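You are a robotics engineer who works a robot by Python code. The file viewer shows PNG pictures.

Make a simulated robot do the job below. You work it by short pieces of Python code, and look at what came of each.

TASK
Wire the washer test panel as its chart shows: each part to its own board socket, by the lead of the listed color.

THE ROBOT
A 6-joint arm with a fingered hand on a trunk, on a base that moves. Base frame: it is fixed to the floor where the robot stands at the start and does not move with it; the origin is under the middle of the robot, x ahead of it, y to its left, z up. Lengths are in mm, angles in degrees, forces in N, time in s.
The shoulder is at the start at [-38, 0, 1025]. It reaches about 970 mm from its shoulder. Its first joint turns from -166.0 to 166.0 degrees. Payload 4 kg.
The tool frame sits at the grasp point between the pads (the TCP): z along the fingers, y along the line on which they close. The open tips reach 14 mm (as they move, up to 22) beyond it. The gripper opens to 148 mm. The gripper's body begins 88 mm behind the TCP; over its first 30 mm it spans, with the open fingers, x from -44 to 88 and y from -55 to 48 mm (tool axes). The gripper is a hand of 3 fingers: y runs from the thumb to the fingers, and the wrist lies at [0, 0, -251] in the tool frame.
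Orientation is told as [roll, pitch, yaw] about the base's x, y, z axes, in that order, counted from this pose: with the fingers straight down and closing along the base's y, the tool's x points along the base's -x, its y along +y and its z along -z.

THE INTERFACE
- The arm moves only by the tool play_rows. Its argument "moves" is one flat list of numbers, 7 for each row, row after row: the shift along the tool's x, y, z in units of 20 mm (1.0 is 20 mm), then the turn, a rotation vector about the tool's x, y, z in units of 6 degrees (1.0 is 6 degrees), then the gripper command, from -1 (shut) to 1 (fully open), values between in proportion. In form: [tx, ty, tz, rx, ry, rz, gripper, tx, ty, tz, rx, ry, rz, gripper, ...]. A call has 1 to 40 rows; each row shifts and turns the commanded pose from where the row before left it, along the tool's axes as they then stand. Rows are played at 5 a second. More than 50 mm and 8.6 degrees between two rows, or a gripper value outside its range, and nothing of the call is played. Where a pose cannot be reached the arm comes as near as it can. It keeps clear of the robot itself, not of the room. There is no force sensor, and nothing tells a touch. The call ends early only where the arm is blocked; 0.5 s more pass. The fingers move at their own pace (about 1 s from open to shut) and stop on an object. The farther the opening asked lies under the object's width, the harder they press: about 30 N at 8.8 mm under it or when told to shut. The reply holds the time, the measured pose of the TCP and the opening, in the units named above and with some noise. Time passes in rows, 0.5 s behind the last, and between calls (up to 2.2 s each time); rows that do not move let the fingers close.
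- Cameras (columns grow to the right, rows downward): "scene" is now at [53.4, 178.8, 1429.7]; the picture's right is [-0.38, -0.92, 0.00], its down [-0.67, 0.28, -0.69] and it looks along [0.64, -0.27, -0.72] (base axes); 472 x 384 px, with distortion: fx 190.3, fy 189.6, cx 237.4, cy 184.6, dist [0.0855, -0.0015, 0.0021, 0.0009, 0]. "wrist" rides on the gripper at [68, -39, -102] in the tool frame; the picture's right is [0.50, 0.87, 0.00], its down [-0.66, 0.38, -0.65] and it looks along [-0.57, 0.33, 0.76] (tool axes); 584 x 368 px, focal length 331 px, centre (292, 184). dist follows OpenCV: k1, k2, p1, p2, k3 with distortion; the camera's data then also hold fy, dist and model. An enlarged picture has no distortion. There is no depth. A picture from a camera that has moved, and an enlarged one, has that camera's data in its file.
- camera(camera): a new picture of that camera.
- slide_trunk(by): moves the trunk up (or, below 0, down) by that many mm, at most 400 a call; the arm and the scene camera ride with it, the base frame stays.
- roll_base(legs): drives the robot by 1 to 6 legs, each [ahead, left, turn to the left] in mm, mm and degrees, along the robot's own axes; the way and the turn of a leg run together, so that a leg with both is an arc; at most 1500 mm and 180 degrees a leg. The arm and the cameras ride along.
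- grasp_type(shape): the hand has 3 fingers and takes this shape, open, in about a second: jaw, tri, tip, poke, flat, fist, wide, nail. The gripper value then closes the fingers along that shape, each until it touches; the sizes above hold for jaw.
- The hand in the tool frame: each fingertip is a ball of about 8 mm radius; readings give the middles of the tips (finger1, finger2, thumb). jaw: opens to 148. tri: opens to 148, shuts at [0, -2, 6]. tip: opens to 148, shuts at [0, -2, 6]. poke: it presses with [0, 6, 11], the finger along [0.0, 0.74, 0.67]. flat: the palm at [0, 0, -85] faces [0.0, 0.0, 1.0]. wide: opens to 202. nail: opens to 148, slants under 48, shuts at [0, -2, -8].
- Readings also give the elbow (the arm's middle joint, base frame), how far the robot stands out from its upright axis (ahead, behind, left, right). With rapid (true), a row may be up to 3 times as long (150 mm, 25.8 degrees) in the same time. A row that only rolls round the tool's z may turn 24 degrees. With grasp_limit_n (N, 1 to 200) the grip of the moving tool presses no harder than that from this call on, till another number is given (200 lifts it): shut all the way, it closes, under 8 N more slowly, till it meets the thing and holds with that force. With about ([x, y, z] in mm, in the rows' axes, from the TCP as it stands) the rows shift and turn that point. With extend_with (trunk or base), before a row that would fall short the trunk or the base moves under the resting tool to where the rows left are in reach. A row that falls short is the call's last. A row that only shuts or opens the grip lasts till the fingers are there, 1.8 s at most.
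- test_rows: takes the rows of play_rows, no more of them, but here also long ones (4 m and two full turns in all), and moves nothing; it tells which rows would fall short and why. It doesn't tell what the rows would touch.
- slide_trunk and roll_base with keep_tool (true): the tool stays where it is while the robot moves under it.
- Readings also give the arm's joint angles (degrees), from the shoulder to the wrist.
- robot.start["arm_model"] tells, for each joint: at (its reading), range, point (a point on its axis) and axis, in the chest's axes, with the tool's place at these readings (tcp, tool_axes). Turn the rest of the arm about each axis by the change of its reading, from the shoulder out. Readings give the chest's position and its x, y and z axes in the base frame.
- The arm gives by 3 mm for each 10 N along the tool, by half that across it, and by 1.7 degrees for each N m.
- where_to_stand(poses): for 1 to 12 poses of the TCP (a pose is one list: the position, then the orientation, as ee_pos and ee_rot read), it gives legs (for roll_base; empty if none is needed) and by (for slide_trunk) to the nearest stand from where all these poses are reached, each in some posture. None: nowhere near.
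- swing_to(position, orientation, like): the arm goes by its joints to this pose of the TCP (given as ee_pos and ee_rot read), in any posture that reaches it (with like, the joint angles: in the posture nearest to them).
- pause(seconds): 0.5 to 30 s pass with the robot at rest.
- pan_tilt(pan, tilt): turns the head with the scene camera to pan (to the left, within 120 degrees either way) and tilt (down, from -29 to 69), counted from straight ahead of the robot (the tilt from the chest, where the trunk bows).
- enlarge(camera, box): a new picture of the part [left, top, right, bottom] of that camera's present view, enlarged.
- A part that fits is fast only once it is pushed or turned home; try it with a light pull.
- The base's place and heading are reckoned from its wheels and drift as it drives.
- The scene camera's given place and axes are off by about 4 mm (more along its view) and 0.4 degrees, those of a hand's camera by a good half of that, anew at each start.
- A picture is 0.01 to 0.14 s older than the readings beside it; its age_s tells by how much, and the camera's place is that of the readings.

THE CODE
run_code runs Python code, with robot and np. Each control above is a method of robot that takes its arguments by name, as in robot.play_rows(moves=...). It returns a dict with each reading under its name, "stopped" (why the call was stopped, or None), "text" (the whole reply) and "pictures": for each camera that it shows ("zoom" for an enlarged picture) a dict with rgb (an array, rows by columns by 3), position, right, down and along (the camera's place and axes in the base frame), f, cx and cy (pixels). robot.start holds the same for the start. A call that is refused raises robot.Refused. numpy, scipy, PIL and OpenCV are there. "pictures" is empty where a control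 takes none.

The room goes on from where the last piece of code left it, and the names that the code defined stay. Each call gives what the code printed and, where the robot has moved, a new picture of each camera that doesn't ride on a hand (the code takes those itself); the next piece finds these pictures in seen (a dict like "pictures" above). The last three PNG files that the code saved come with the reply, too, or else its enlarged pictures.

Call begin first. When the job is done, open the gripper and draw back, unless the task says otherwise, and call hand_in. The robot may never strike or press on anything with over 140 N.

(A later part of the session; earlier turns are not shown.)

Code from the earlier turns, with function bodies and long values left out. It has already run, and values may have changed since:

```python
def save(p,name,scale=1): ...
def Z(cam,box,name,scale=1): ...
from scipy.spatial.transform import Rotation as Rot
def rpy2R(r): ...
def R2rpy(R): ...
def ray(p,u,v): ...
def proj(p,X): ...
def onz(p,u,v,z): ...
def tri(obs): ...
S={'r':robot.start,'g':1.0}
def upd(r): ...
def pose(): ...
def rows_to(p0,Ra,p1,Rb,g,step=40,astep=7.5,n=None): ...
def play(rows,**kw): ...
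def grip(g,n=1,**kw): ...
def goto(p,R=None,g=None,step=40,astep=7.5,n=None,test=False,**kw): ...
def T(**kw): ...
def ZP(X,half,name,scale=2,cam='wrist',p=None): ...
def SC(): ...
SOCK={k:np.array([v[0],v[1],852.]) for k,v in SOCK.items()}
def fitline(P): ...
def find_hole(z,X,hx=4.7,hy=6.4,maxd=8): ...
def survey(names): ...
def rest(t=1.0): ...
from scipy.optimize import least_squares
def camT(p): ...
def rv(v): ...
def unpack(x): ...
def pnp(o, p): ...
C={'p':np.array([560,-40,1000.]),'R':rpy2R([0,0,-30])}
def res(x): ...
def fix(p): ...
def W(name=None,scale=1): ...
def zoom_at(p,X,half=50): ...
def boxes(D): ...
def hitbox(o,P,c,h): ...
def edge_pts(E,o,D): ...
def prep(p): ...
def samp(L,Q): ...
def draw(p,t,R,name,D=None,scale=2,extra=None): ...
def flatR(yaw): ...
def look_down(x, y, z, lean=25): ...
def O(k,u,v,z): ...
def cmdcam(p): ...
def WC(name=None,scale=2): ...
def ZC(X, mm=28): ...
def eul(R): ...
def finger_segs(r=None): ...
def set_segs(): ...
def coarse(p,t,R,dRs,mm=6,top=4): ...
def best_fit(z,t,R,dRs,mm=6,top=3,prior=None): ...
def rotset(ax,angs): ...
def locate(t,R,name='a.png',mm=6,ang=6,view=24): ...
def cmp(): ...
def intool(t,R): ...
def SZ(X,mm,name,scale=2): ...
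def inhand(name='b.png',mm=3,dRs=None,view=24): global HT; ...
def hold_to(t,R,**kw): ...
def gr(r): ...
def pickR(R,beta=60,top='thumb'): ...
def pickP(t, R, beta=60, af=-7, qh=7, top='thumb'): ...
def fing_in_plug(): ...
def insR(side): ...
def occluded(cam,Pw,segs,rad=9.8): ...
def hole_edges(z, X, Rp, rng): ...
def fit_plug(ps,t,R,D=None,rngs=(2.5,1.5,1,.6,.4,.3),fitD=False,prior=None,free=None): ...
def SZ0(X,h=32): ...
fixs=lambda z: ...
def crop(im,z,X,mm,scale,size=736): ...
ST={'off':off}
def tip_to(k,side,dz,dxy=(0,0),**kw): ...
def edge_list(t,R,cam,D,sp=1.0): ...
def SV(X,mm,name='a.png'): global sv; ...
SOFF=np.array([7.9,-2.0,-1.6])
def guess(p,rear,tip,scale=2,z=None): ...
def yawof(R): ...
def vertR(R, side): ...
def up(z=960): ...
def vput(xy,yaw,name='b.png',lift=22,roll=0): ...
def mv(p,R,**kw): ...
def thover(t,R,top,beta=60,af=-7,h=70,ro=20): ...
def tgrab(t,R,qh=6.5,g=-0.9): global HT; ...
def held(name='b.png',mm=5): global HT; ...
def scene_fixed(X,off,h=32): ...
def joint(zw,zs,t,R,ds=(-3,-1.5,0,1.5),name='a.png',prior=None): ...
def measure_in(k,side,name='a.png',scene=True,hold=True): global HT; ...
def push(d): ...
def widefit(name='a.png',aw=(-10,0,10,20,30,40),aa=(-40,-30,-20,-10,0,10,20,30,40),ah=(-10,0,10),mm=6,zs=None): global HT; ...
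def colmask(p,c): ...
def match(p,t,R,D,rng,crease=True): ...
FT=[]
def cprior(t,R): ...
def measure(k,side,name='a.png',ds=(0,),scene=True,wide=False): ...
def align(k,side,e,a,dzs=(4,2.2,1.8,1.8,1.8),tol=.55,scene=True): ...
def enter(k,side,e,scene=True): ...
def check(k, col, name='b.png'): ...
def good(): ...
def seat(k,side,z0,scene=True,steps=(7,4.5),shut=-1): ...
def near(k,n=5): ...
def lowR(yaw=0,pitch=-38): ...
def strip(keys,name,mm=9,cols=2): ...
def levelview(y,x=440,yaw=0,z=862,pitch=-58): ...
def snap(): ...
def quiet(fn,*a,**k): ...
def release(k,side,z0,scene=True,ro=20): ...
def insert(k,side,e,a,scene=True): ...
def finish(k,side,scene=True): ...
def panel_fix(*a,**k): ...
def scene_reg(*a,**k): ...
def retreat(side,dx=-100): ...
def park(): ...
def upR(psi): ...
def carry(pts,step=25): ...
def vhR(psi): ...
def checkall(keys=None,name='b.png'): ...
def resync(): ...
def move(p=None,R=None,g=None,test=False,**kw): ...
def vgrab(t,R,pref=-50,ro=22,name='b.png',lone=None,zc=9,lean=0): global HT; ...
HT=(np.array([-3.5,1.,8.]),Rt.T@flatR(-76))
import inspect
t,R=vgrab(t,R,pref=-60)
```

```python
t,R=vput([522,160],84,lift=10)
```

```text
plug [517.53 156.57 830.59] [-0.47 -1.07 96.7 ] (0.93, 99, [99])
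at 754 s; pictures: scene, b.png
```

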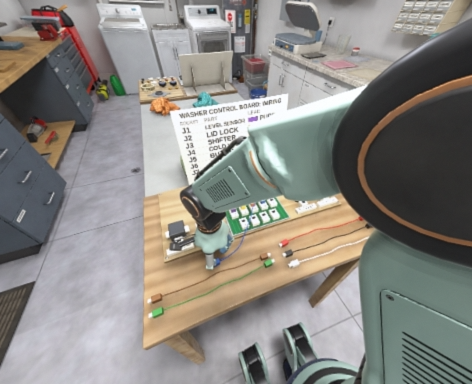

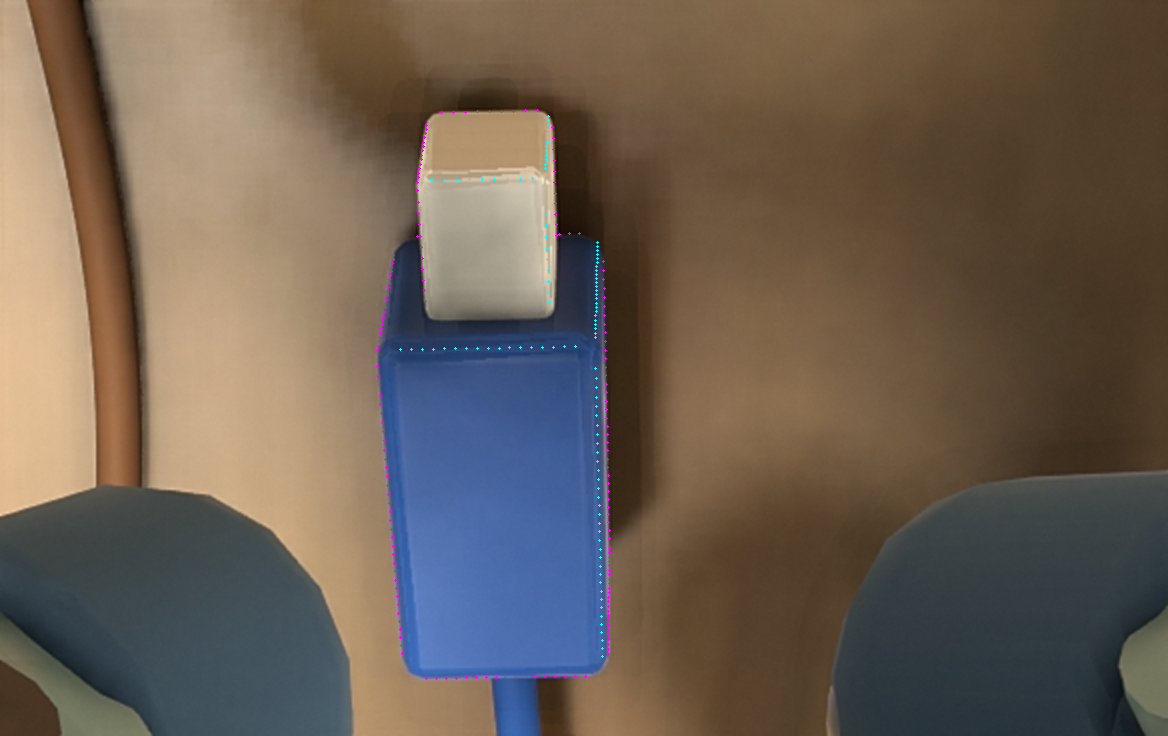

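```python
import types
for g_ in (20,12):
  for beta in (60,58):
    P,Rt=pickP(t,R,beta,-7,6,'thumb')
    try:
        sg=finger_segs(P,Rt)
    except Exception as ex: print(ex)
```

```text
finger_segs() takes from 0 to 1 positional arguments but 2 were given
finger_segs() takes from 0 to 1 positional arguments but 2 were given
finger_segs() takes from 0 to 1 positional arguments but 2 were given
finger_segs() takes from 0 to 1 positional arguments but 2 were given
at 754 s; pictures: none, as the robot has not moved
```

```python
def knuck(t,R,beta=60,r=20):
    P,Rt=pickP(t,R,beta,-7,6,'thumb')
    ft=[[r*np.cos(np.radians(az)),r*np.sin(np.radians(az)),6] for az in (30,150,-90)]
    sg=finger_segs({'fingertips':ft})
    for s in sg[:2]: print((s@Rt.T+P).round(0).tolist())
knuck(t,R); knuck(t,R,56)
```

```text
[[536.0, 151.0, 828.0], [548.0, 133.0, 832.0], [570.0, 105.0, 837.0], [563.0, 64.0, 868.0]]
[[501.0, 147.0, 828.0], [493.0, 127.0, 832.0], [479.0, 95.0, 837.0], [494.0, 56.0, 868.0]]
[[536.0, 150.0, 828.0], [548.0, 134.0, 833.0], [570.0, 106.0, 841.0], [563.0, 67.0, 874.0]]
[[501.0, 146.0, 828.0], [493.0, 127.0, 833.0], [479.0, 95.0, 841.0], [494.0, 59.0, 874.0]]
at 754 s; pictures: none, as the robot has not moved
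```

```python
tB,RB=t.copy(),R.copy()
up(960); park()
sv=SV([830,60,960],230,'a.png')
w=WC('b.png')
```

```text
at 758 s; pictures: scene, a.png, b.png
```

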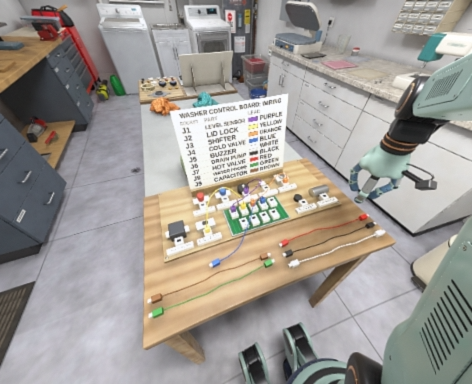

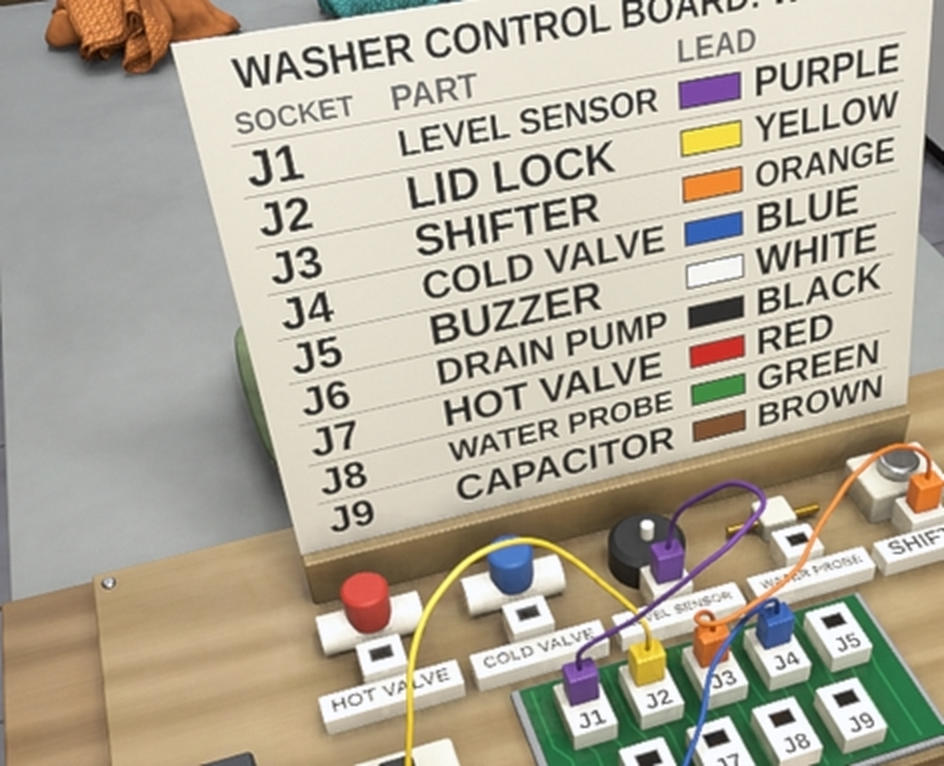

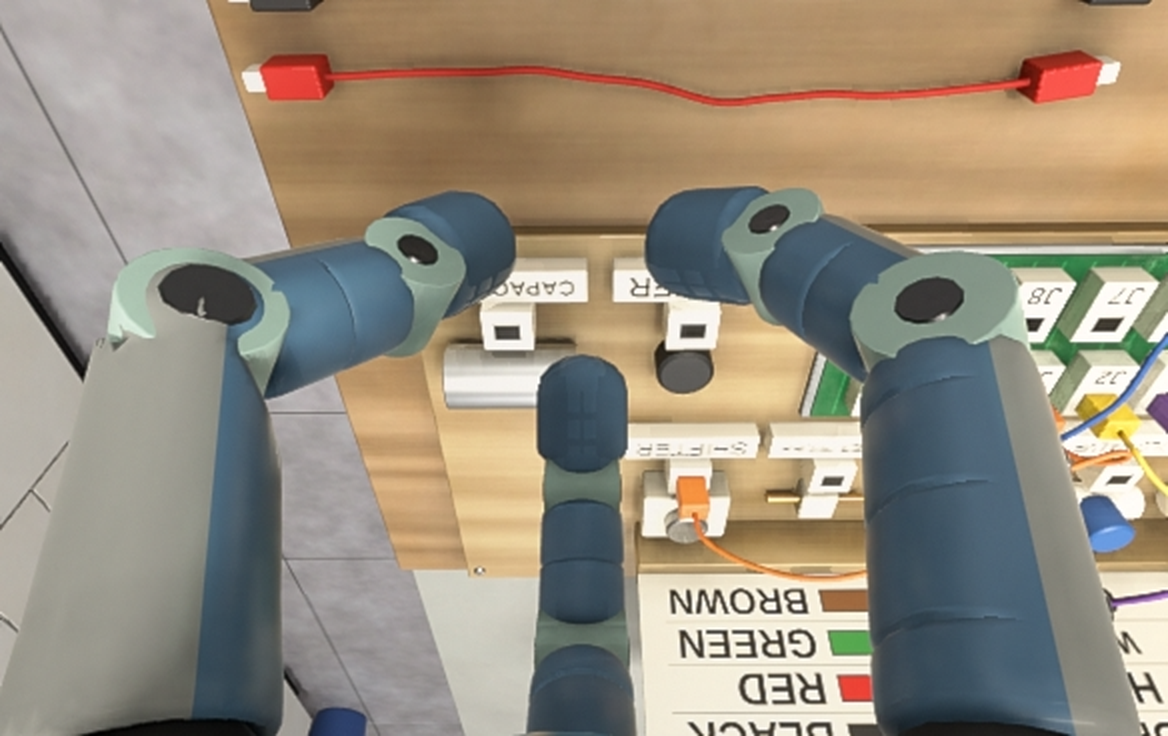

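```python
q=dict(sv); q['position']=np.array(q['position'])+SOFF
b=onz(q,315/2,602/2,829.2); print('base bottom-left',b)
b2=onz(q,905/2,443/2,829.2); print(b2)
o=np.array(q['position'])
def ony(u,v,y):
    p=onz(q,u/2,v/2,829.2); d=p-o; return o+d*(y-o[1])/d[1]
for uv in [(305,567),(303,555),(172,45)]: print(ony(*uv,b[1]))
for uv in [(908,413),(907,403),(935,0)]: print(ony(*uv,b2[1]))
```

```text
base bottom-left [813.87 175.32 829.2 ]
[ 819.29 -252.06  829.2 ]
[901.99 175.32 772.44]
[825.29 175.32 861.26]
[ 980.56  175.32 1121.04]
[ 823.37 -252.06  854.13]
[ 826.93 -252.06  860.52]
[ 882.41 -252.06 1123.52]
at 758 s; pictures: none, as the robot has not moved
```

```python
def onplane(q,u,v,A,B):
    o,d=ray(q,u/2,v/2); n=np.cross(np.array(B)-np.array(A),[0,0,1.]); return o+d*((np.array(A)-o)@n)/(d@n)
for uv in [(412,650),(440,585),(480,550),(520,540),(570,555),(620,600)]: print(onplane(q,*uv,SOCK['J2'],SOCK['lid']))
mv([500,-100,1000],[0,0,-80]); mv([500,140,960],[0,0,-140])
t,R=thover(tB,RB,'thumb',beta=57)
```

```text
[623.11 140.98 987.69]
[ 629.09  123.41 1018.49]
[ 636.2   102.54 1026.28]
[ 643.11   82.26 1018.74]
[652.11  55.82 990.21]
[662.26  26.01 934.95]
plug [516.13 157.58 831.51] [ 0.08 -0.61 96.5 ] (0.91, 60, [60])
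at 767 s; pictures: scene, a.png
```

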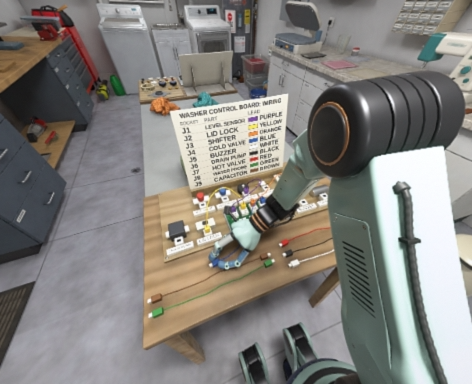

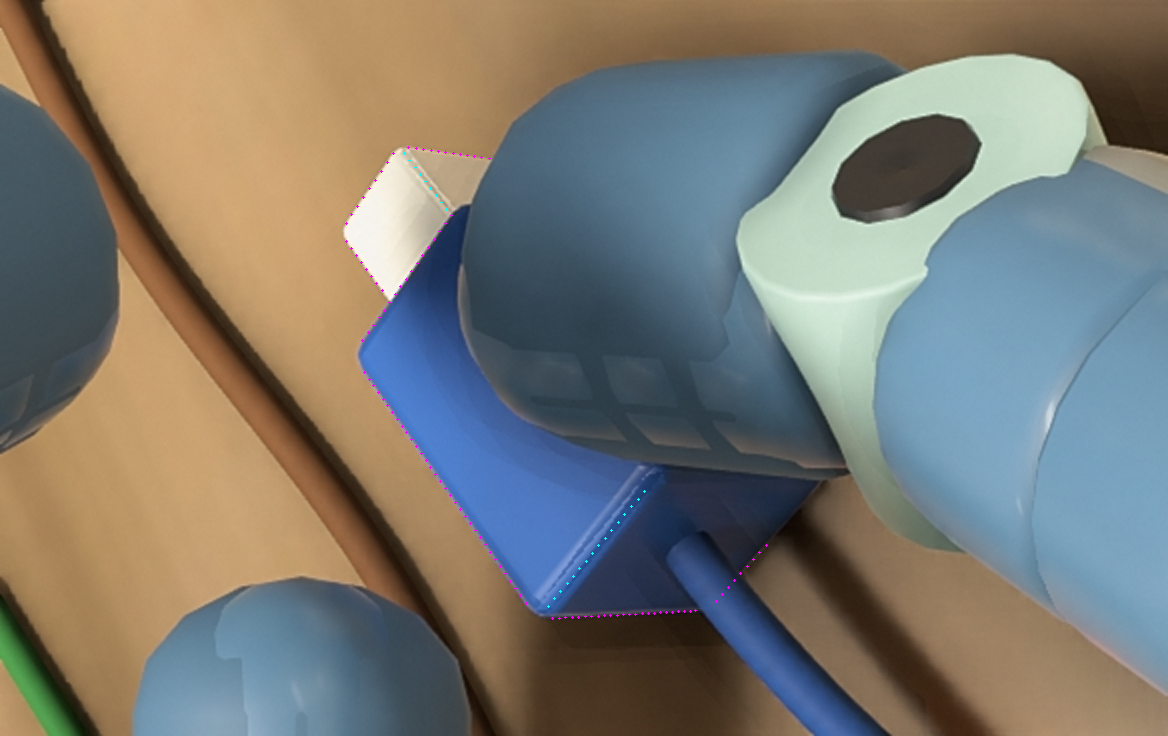

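```python
r=tgrab(t,R,g=-0.91,qh=6); print(r is not None and good())
```

```text
plug [515.37 157.36 831.45] [-0.06 -0.68 96.15] (0.92, 82, [82])
plug [515.17 157.86 829.87] [-0.01 -0.87 96.13] (0.92, 71, [71])
open [[-8.8, -17.5, 1.6], [-7.4, 15.8, 0.3], [7.9, -0.8, 24.6]]
held [-0.42  4.12 11.59] lean 29.5 [[-5.2, -12.6, 2.4], [-4.7, 11.2, 3.8], [-0.8, 0.5, 14.2]] 9.7
True
at 773 s; pictures: scene, a.png, b.png
```

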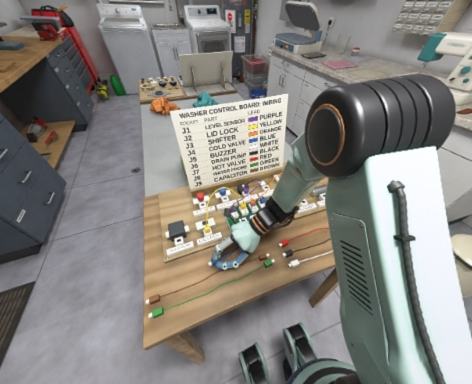

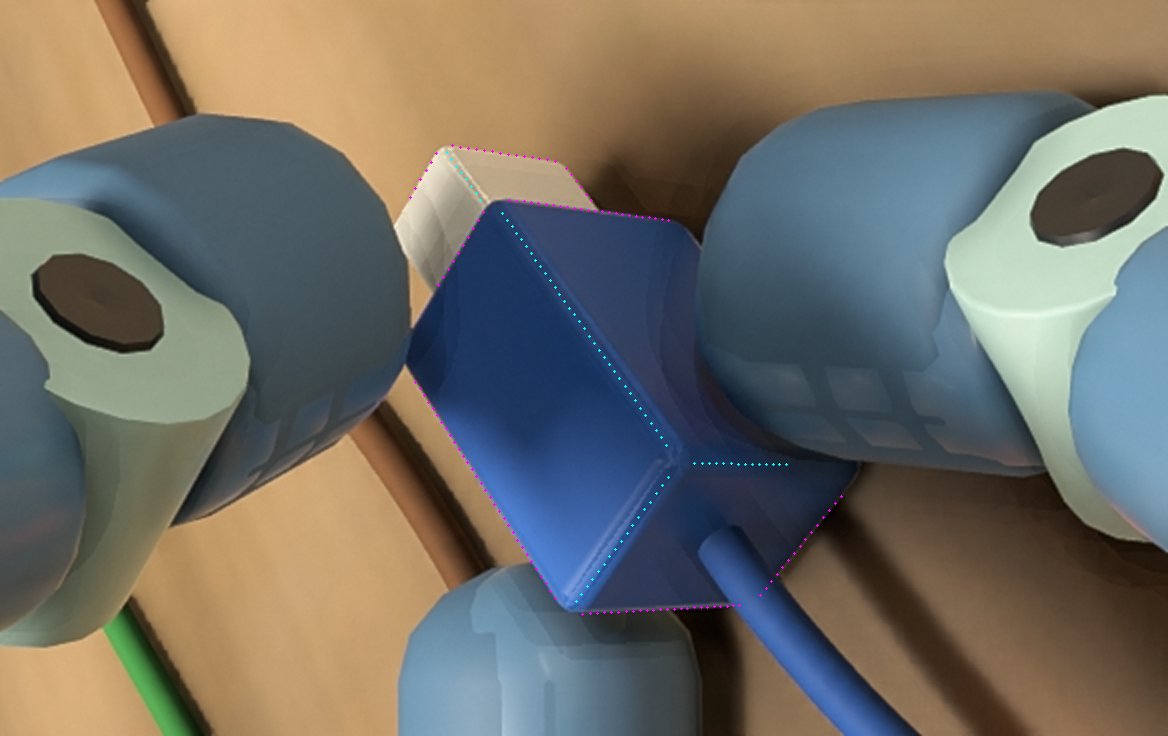

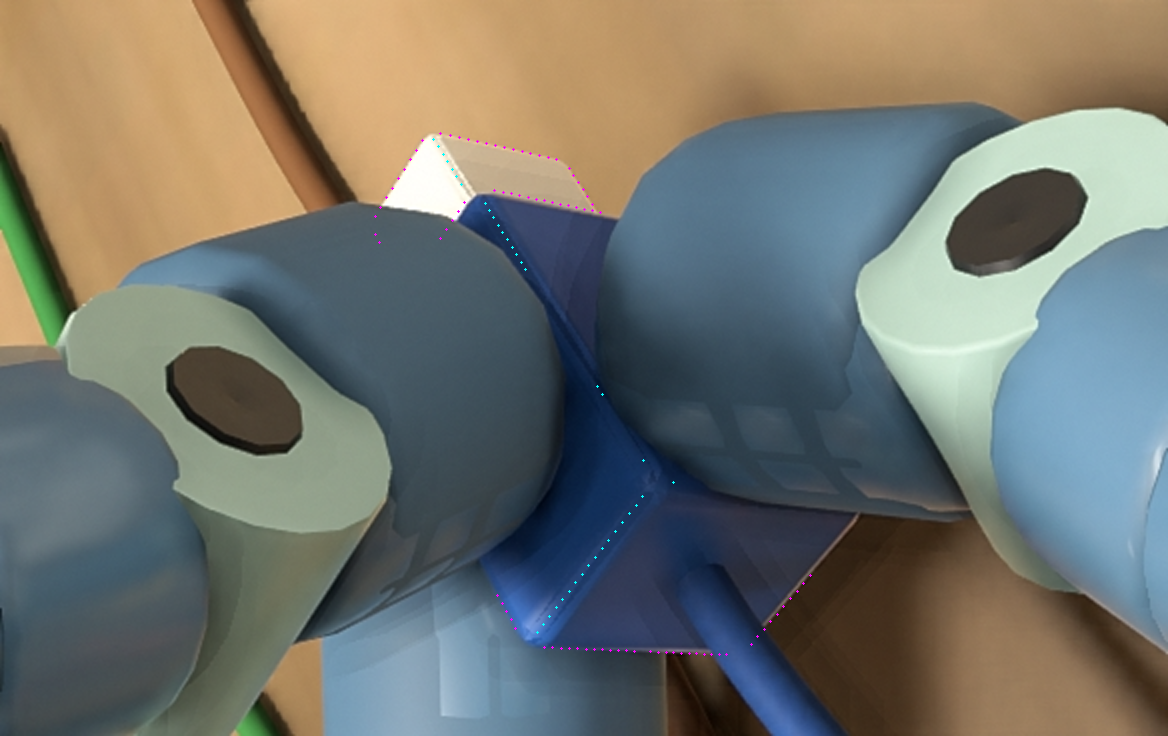

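```python
R0=C['R']@HT[1]
carry([([525,135,900],R0),([545,95,985],vhR(90)),([610,65,1020],vhR(90))]); rest(.5)
SV([670,20,930],170,'a.png'); WC('b.png');
```

```text
Traceback (most recent call last):
  File "code119", line 2, in <module>
    carry([([525,135,900],R0),([545,95,985],vhR(90)),([610,65,1020],vhR(90))]); rest(.5)
    ~~~~~^^^^^^^^^^^^^^^^^^^^^^^^^^^^^^^^^^^^^^^^^^^^^^^^^^^^^^^^^^^^^^^^^^^^^
  File "code90", line 6, in carry
    R=upR(R) if np.isscalar(R) else R; Rc=R@HT[1].T; mv(np.asarray(P,float)-Rc@HT[0],Rc,step=step)
                                                     ~~^^^^^^^^^^^^^^^^^^^^^^^^^^^^^^^^^^^^^^^^^^^
  File "code46", line 4, in mv
    if not tx.startswith('every'): raise RuntimeError(tx)
                                   ^^^^^^^^^^^^^^^^^^^^^^
RuntimeError: would fall short: row 10, 11, 12, 13, 14, 15, 16, 17, 18, 19, 20 (row 10: joint 5 at its end (1 is at the shoulder); short by 2.0 mm and 6.0 degrees; no clear posture reaches the last pose from here; with extend_with the robot looks for a place from which the rows are in reach)
fingertips at the last pose, as now bent (base frame): [[546.0, 84.0, 975.0], [542.0, 107.0, 977.0], [532.0, 94.0, 974.0]]
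at 774 s; pictures: scene
```

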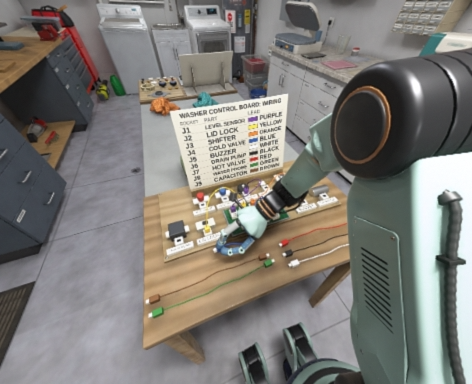

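```python
AM=robot.start['arm_model']
def fk(qj):
    Rm=np.eye(3); pm=np.zeros(3)
    for i in range(7):
        ax=np.array(AM['axis'][i]); 
        if not ax.any(): continue
        Ri=Rot.from_rotvec(ax/np.linalg.norm(ax)*np.radians(qj[i]-AM['at'][i])).as_matrix(); pt=np.array(AM['point'][i])
        pm=pm+Rm@(pt-Ri@pt); Rm=Rm@Ri
    p=pm+Rm@np.array(AM['tcp']); Rt=Rm@np.array(AM['tool_axes']).T
    CA=np.array(S['r']['chest axes']).T
    return np.array(S['r']['chest position'])+CA@p, CA@Rt
p_,R_=fk(S['r']['joint angles']); print(p_,C['p'],np.degrees(Rot.from_matrix(R_@C['R'].T).as_rotvec()))
IDX=[0,1,3,4,5,6]
def ik(p,R,q0):
    def r_(x):
        qj=np.zeros(7); qj[IDX]=x; a,b=fk(qj); return np.r_[a-p,200*Rot.from_matrix(b@R.T).as_rotvec()]
    s=least_squares(r_,np.array(q0)[IDX]); qj=np.zeros(7); qj[IDX]=s.x; return qj,np.linalg.norm(s.fun)
def plan(pts,plug=True,q0=None,n=6):
    qj=np.array(S['r']['joint angles'] if q0 is None else q0); p0,R0=C['p'],C['R']; lo,hi=np.array(AM['range']).T
    for P,R in pts:
        if plug: R=upR(R) if np.isscalar(R) else R; Rc=R@HT[1].T; P=np.asarray(P,float)-Rc@HT[0]
        else: Rc=rpy2R(R) if np.shape(R)==(3,) else R; P=np.asarray(P,float)
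        d=Rot.from_matrix(R0.T@Rc).as_rotvec(); m=999
        for s in np.linspace(0,1,n+1)[1:]:
            qj,er=ik(p0+(P-p0)*s,R0@rv(d*s),qj); m=min(m,np.minimum(qj-lo,hi-qj)[IDX].min())
        print(P.round(0),qj[IDX].round(0),'margin',round(m),'err',round(er,1)); p0,R0=P,Rc
def leanR(psi,dx=0,dy=0):  # plug attitude for a hand whose wrist leans dx toward +x and dy toward +y (degrees)
    return rv([-np.radians(dy),np.radians(dx),0])@vhR(psi)
plan([([545,95,985],leanR(90,-25,-15)),([610,65,1020],leanR(90,-25,-10)),([700,65,1010],leanR(90,-20,0)),([725,65,950],leanR(90,-10,20)),([738,57,900],90)])
```

```text
[525.91 126.97 905.6 ] [526.22 127.62 909.77] [-0.32 -0.22 -0.19]
[546.  98. 973.] [ -18.   67.   83.  -34.  168. -226.] margin -59 err 0.0
[ 611.   67. 1008.] [ -12.   67.   73. -106.  174. -293.] margin -121 err 0.0
[700.  65. 998.] [  -7.   79.   47. -180.  158. -360.] margin -188 err 0.0
[723.  61. 939.] [   1.   85.   45. -212.  148. -379.] margin -207 err 0.0
[738.  66. 908.] [ -19.   94.  -50.  -41.  128. -278.] margin -182 err 0.0
at 774 s; pictures: none, as the robot has not moved
```

```python
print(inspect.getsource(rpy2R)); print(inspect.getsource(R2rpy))
used=set()
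def names(co):
    import dis
    s={i.argval for i in dis.get_instructions(co) if i.opname=='LOAD_GLOBAL'}
    for c in co.co_consts:
        if isinstance(c,types.CodeType): s|=names(c)
    return s
for k_,v_ in list(globals().items()):
    if isinstance(v_,types.FunctionType) and v_.__globals__ is globals(): used|=names(v_.__code__)
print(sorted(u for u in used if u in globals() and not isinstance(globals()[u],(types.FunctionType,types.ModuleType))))
```

```text
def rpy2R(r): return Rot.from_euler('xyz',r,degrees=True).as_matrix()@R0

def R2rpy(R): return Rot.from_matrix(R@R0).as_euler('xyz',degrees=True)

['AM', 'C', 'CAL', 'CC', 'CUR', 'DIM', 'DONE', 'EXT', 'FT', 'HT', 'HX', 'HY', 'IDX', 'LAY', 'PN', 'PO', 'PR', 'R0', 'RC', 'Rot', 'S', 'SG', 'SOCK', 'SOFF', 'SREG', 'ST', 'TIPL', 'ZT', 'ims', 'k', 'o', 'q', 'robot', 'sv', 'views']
at 774 s; pictures: none, as the robot has not moved
```

```python
R0=np.diag([-1.,1,-1])
print(np.degrees(Rot.from_matrix(rpy2R(S['r']['ee_rot'])@C['R'].T).as_rotvec()))
for k_,v_ in list(globals().items()):
    if isinstance(v_,types.FunctionType) and v_.__globals__ is globals():
        u=names(v_.__code__)&{'k','o','q','ims','views','R0'}
        if u: print(k_,u)
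plan([([545,95,985],vhR(90)),([610,65,1020],vhR(90)),([700,65,1010],vhR(90)),([725,65,950],leanR(90,0,20)),([738,57,900],90)])
```

```text
[-0.28 -0.23 -0.15]
rpy2R {'R0'}
R2rpy {'R0'}
T {'views'}
O {'views'}
snap {'k', 'ims'}
ony {'q', 'o'}
[545.  99. 997.] [-16.  -3. 113.  -3.  59. 108.] margin 23 err 0.0
[ 610.   69. 1032.] [-10.   3.  98.  -2.  68. 100.] margin 36 err 0.0
[ 700.   69. 1022.] [-8. 17. 79. -2. 73. 98.] margin 42 err 0.0
[725.  73. 959.] [-17.  28.  75. -23.  74. 114.] margin 41 err 0.0
[738.  66. 908.] [-19.  35.  74. -33.  74. 120.] margin 41 err 0.0
at 774 s; pictures: none, as the robot has not moved
```

```python
carry([([545,95,985],vhR(90)),([610,65,1020],vhR(90))]); rest(.5)
SV([670,20,930],170,'a.png'); WC('b.png');
```

```text
at 777 s; pictures: scene, a.png, b.png
```

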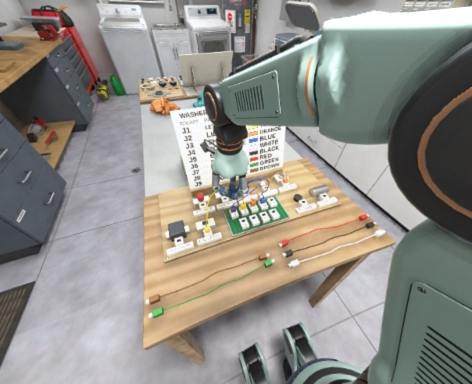

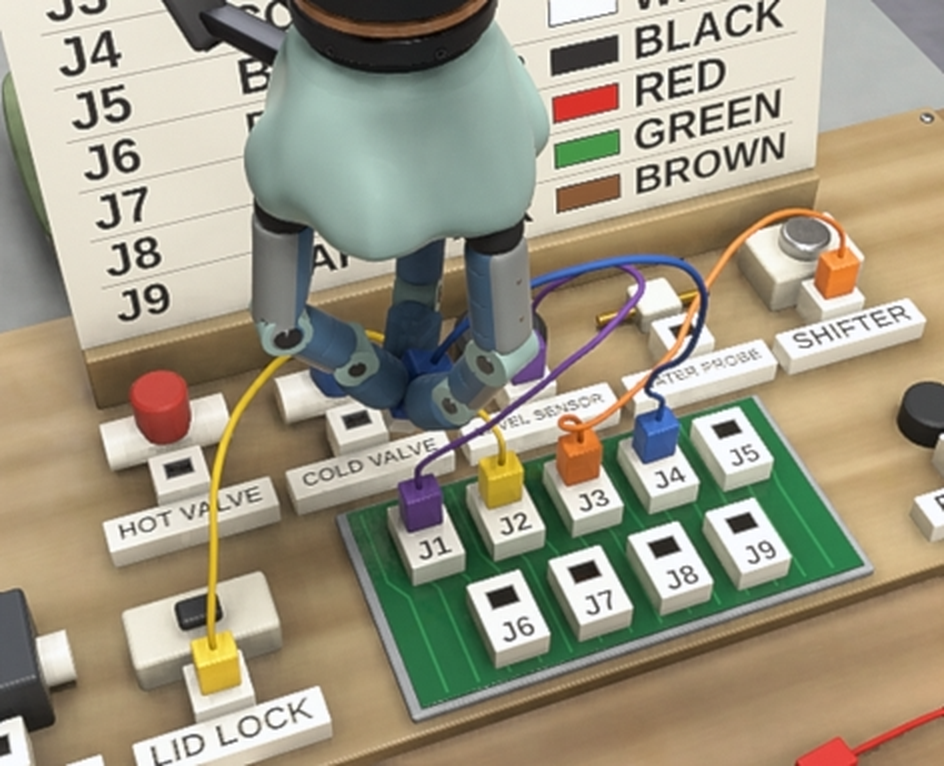

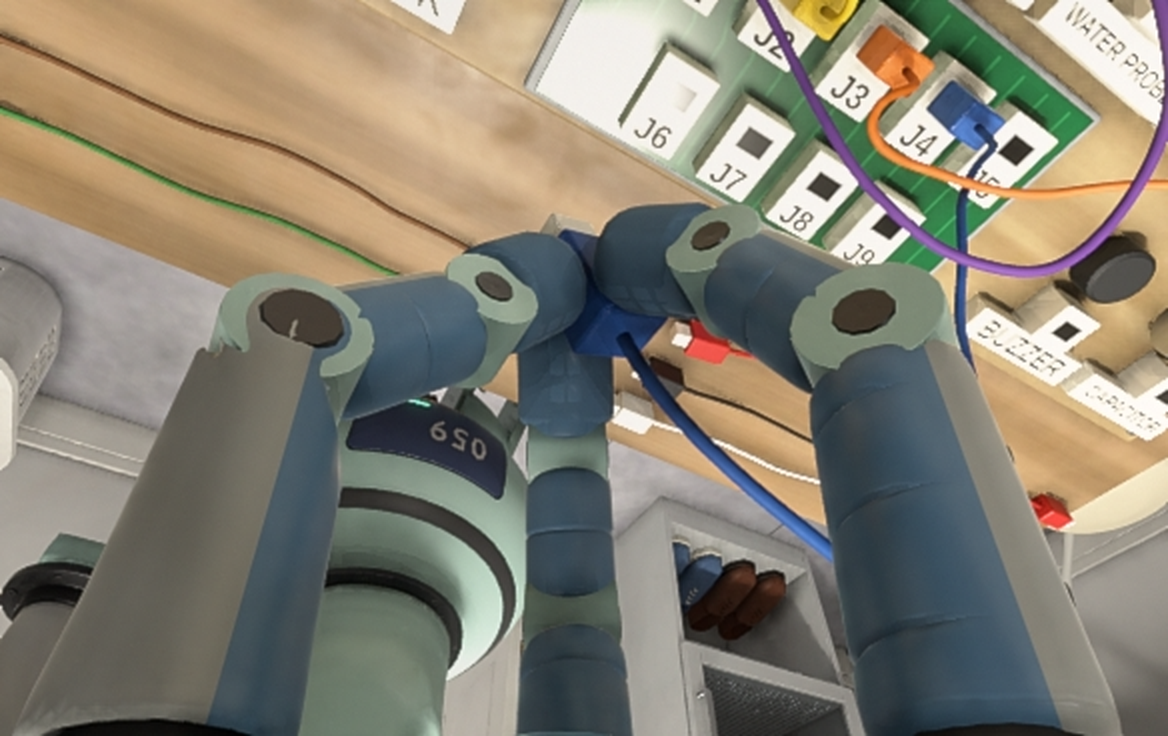

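```python
ST['off']=np.array([0,0,1.]); FT.clear()
carry([([720,68,1015],vhR(90)),([733,66,950],leanR(90,0,20)),([736,60,915],90)],step=20); rest(.5)
SV([700,40,900],150,'a.png'); WC('b.png');
```

```text
at 782 s; pictures: scene, a.png, b.png
```

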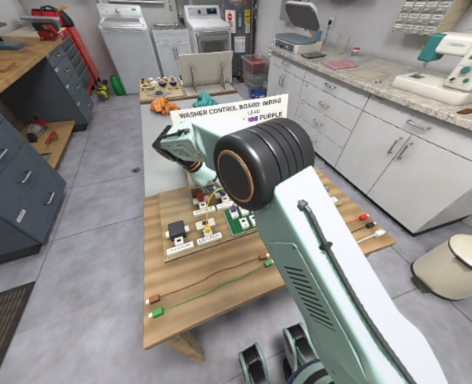

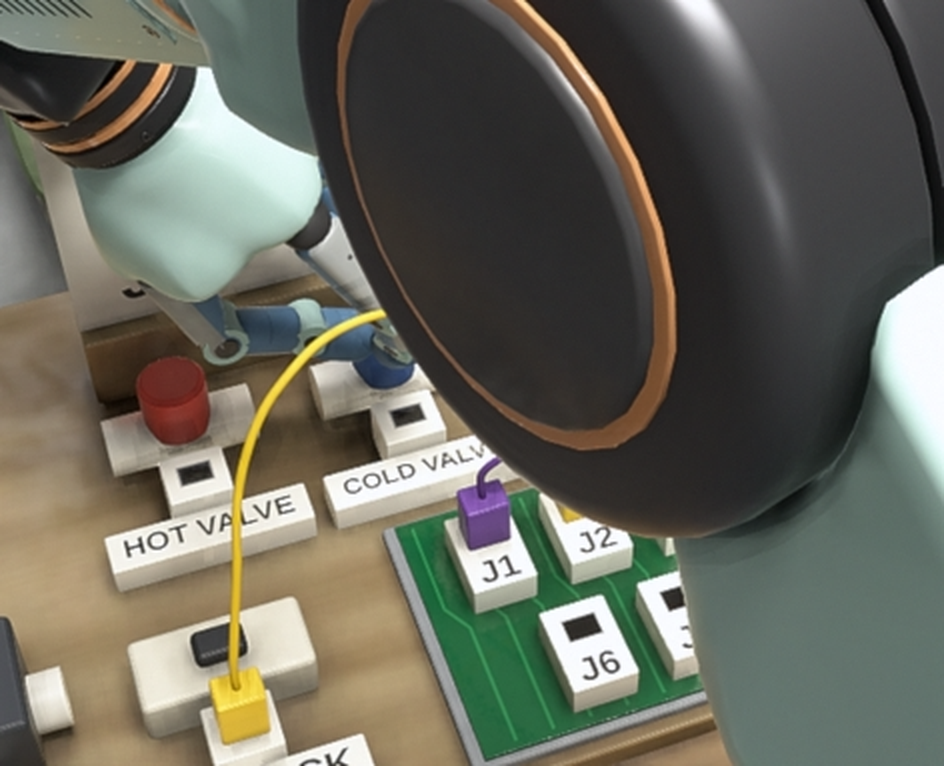

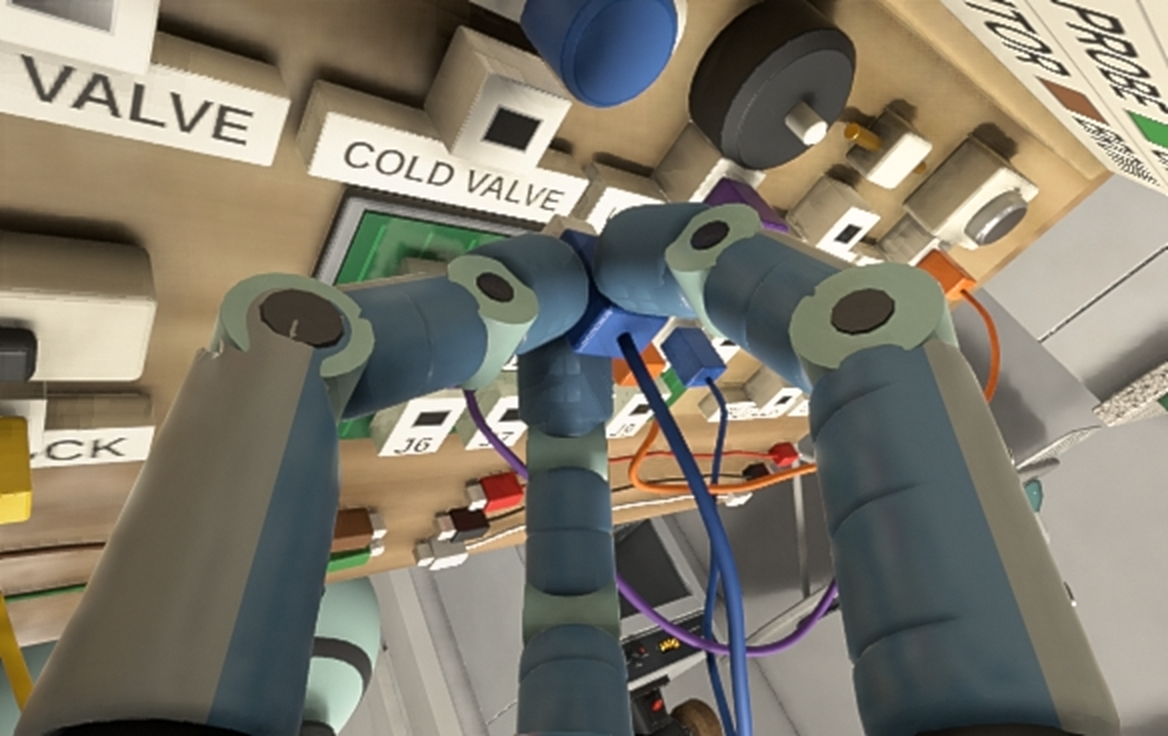

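```python
tip_to('cold',1,9,step=10); rest(.5); ST['pw']=3
e,a=quiet(measure,'cold',1,wide=True); print(e,a,ST['off'],ST['q']); WC('b.png');
```

```text
off [0.2 0.7 2.3] {'cold': 47, 'hot': 36, 'J6': 56, 'J5': 27} TIP [-0.09 -2.45  8.75] TILT [-4.2   1.6  -0.28] fingers [[-4.4, -12.0, 2.3], [-3.4, 11.8, 3.3], [-2.3, 0.6, 14.6]] w 9.6
   q (0.35, 29, [29, 0])
[-0.09 -2.45  8.75] [-4.2   1.6  -0.28] [0.16 0.7  2.3 ] (0.35, 29, [29, 0])
at 783 s; pictures: scene, a.png, b.png
```

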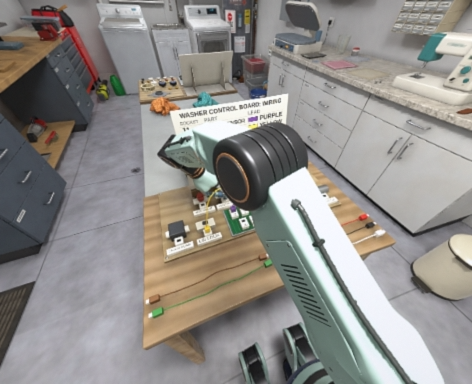

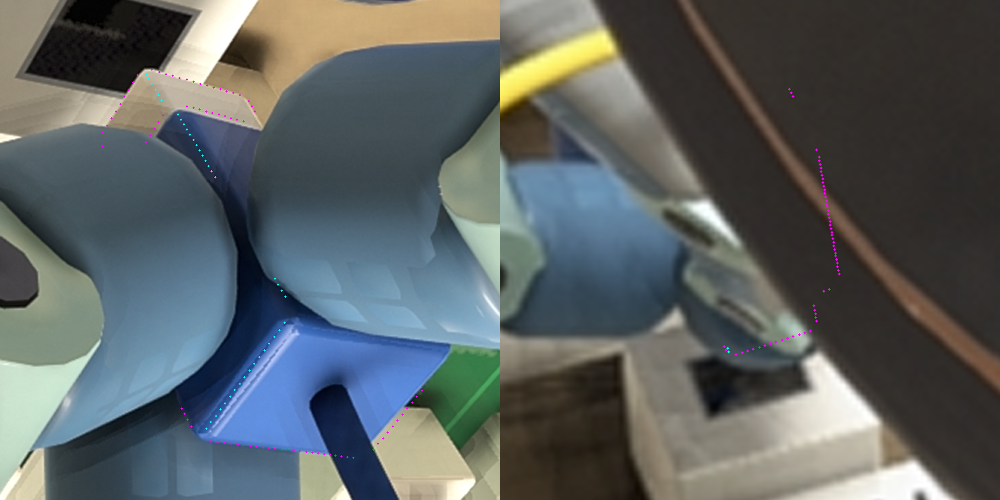

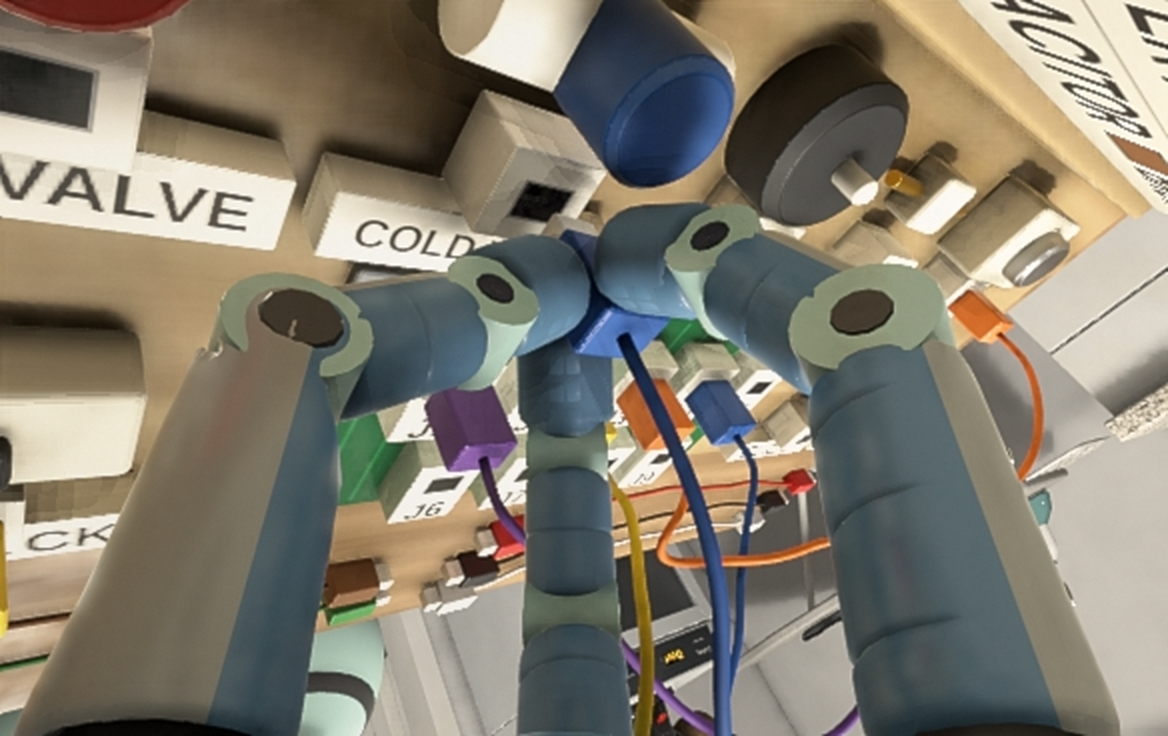

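```python
e,a=quiet(measure,'cold',1,wide=True,scene=False)
e,a=align('cold',1,e,a,scene=False)
zz=ZC(SOCK['cold']+[0,0,6],14); save(zz,'b.png',2)
```

```text
off [0.2 0.7 2.3] {'cold': 45, 'hot': 36, 'J6': 56, 'J5': 27} TIP [-0.17 -2.66  8.59] TILT [-5.29  1.44  0.28] fingers [[-4.6, -12.2, 1.9], [-3.7, 11.6, 3.1], [-2.8, 0.3, 14.3]] w 9.6
   q (0.64, 30, [30])
  off [ 0.1 -0.3  2. ] {'cold': 22, 'hot': 33, 'J6': 56, 'J8': 26, 'J5': 56} TIP [0.21 1.01 4.23] TILT [ 0.7  -0.44 -1.39] fingers [[-4.6, -12.2, 2.5], [-3.8, 11.7, 3.1], [-2.7, 0.6, 14.6]] w 9.1
   q (0.62, 30, [30])
  off [ 0.3 -0.2  2.6] {'cold': 28, 'hot': 29, 'J6': 56, 'J8': 27, 'J5': 55} TIP [-0.15  0.16  1.62] TILT [ 0.68 -0.14 -0.72] fingers [[-4.7, -12.1, 2.3], [-3.8, 11.7, 3.3], [-2.7, 0.5, 14.6]] w 9.1
   q (0.6, 28, [28])
at 786 s; pictures: scene, a.png, b.png
```

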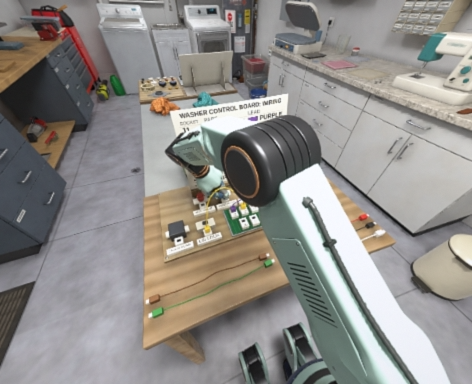

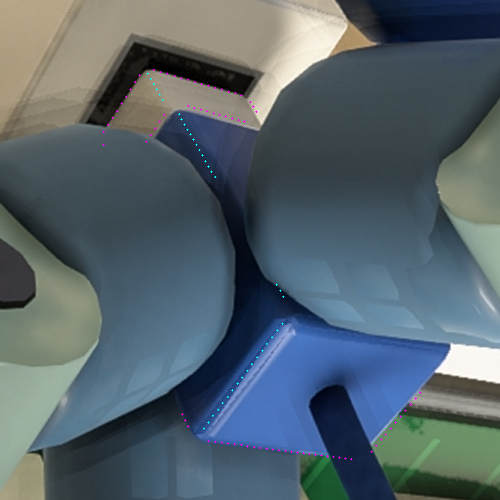

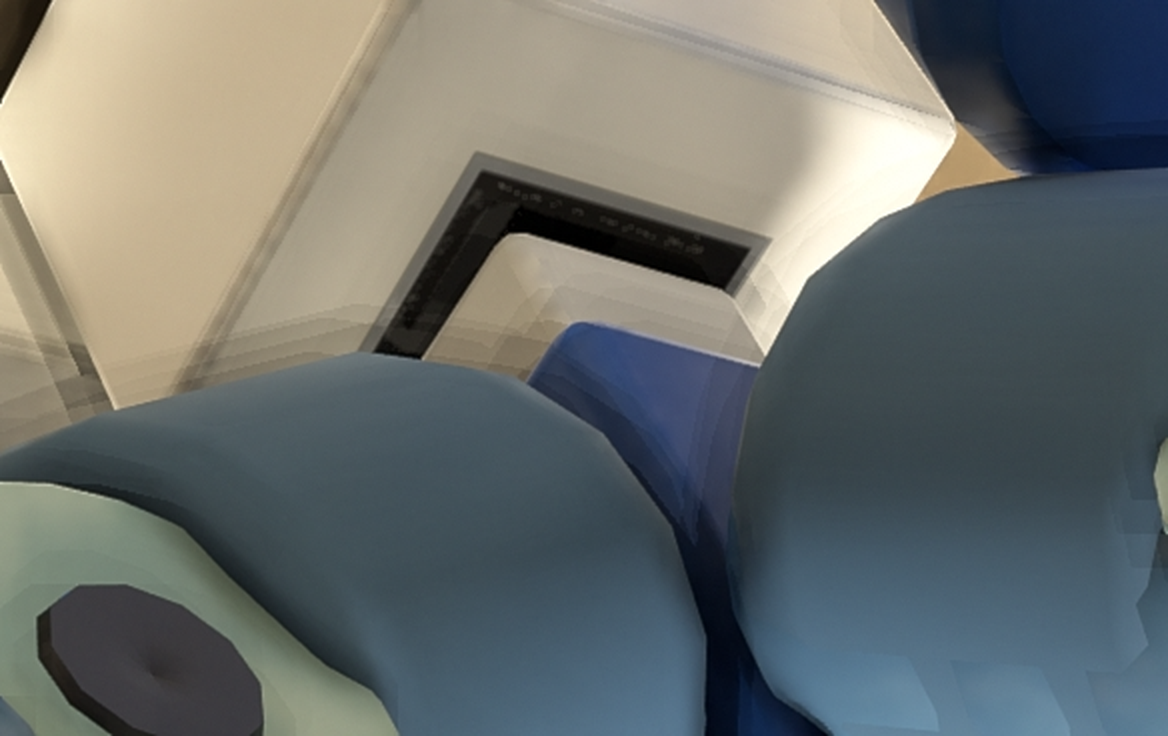

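```python
def go_in(k,side,e,scene=True):
    ST['z0']=z0=ST['off'][2]
    h0=HT[0].copy(); e=enter(k,side,e,scene=scene)
    if e[2]>-1.8 or z0-ST['off'][2]>2.8 or np.linalg.norm(HT[0]-h0)>2.5: print('ENTRY DOUBTFUL',HT[0]-h0); return False
    return True
ok=go_in('cold',1,e,scene=False); print(ok)
if ok:
    e=seat('cold',1,ST['z0'],scene=False,steps=(6,4.5)); WC('c.png')
```

```text
off [ 0.2 -0.2  0.2] {'cold': 13, 'hot': 31, 'J6': 56, 'J8': 28, 'J5': 48, 'J9': 15} IN [-0.11  0.01 -2.06] TILT [-0.37 -0.21 -0.08] (0.61, 19, [19]) [[-4.1, -12.3, 1.9], [-3.2, 11.5, 3.1], [-1.2, -0.6, 13.2]]
True
  off [ 0.3 -1.  -1.9] {'hot': 36, 'J6': 56, 'J8': 40, 'J5': 32, 'J9': 18} IN [-0.08  0.06 -4.4 ] TILT [-0.24 -1.23  0.27] (0.68, 17, [17]) [[-2.9, -11.1, 4.6], [-2.5, 10.7, 5.5], [-2.7, 0.3, 12.2]]
  off [ 0.1 -1.5 -4.6] {'hot': 42, 'J6': 52, 'J8': 40, 'J5': 33, 'J9': 18} IN [-0.19  0.06 -6.04] TILT [-0.52 -0.98  0.38] (0.79, 22, [22]) [[-3.2, -11.5, 2.9], [-2.3, 12.0, 5.9], [-2.6, -0.0, 12.5]]
  off [ 0.1 -1.8 -5.6] {'hot': 54, 'J6': 51, 'J8': 41, 'J5': 35, 'J9': 17} IN [ 0.11  0.   -6.23] TILT [-0.23 -1.17 -0.24] (0.79, 22, [22]) [[-2.3, -11.2, 3.5], [-1.8, 12.0, 7.3], [-2.9, 0.1, 12.8]]
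  off [-0.  -1.9 -7.3] {'hot': 54, 'J6': 53, 'J8': 41, 'J5': 32, 'J9': 17} IN [ 0.06  0.02 -6.12] TILT [-0.36 -0.83 -0.18] (0.68, 17, [17]) [[-1.8, -10.1, 3.7], [-1.4, 12.0, 7.3], [-2.5, 0.0, 12.9]]
arm give 9.8
at 793 s; pictures: scene, b.png, a.png, c.png
```

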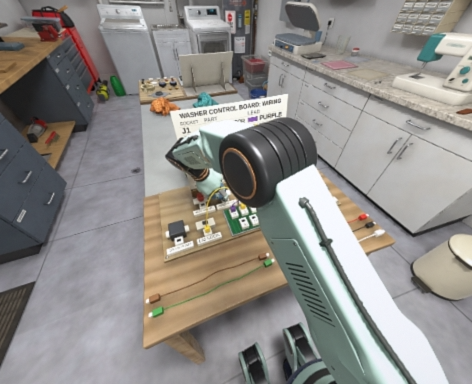

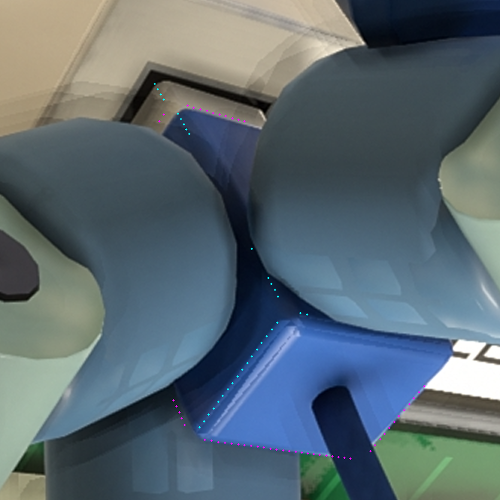

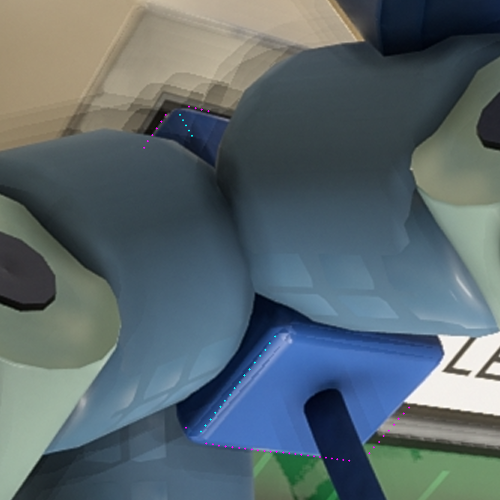

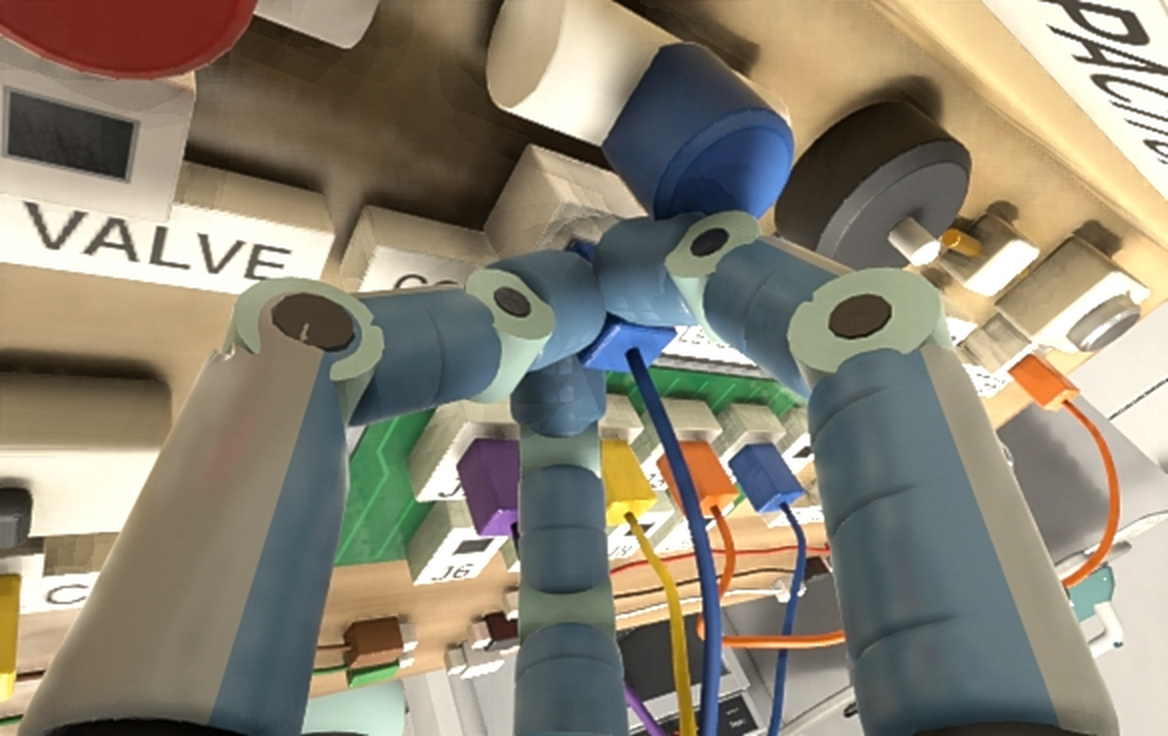

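```python
d=ST['z0']-ST['off'][2]; move(C['p']+[0,0,d],n=4); ST['off'][2]+=d; rest(.5)
e=measure_in('cold',1,'a.png',scene=False)
grip(gr(16)); rest(.5)
e=measure_in('cold',1,'b.png',scene=False); WC('c.png');
```

```text
  off [ 0.4 -1.1  1.6] {'hot': 36, 'J6': 51, 'J8': 40, 'J5': 35, 'J9': 18} IN [-0.1   0.05 -5.83] TILT [ 0.19 -0.36  0.91] (0.67, 18, [18]) [[-2.7, -10.6, 3.8], [-1.9, 12.3, 7.0], [-2.1, 0.6, 13.0]]
  off [ 0.8 -0.7  1.7] {'hot': 36, 'J6': 51, 'J8': 40, 'J5': 53, 'J9': 32} IN [-0.05  0.07 -5.14] TILT [ 0.2  -0.35  0.77] (0.52, 15, [15]) [[-3.2, -10.9, 2.8], [-0.8, 16.2, 5.5], [-0.9, 0.4, 15.1]]
at 796 s; pictures: scene, a.png, b.png, c.png
```

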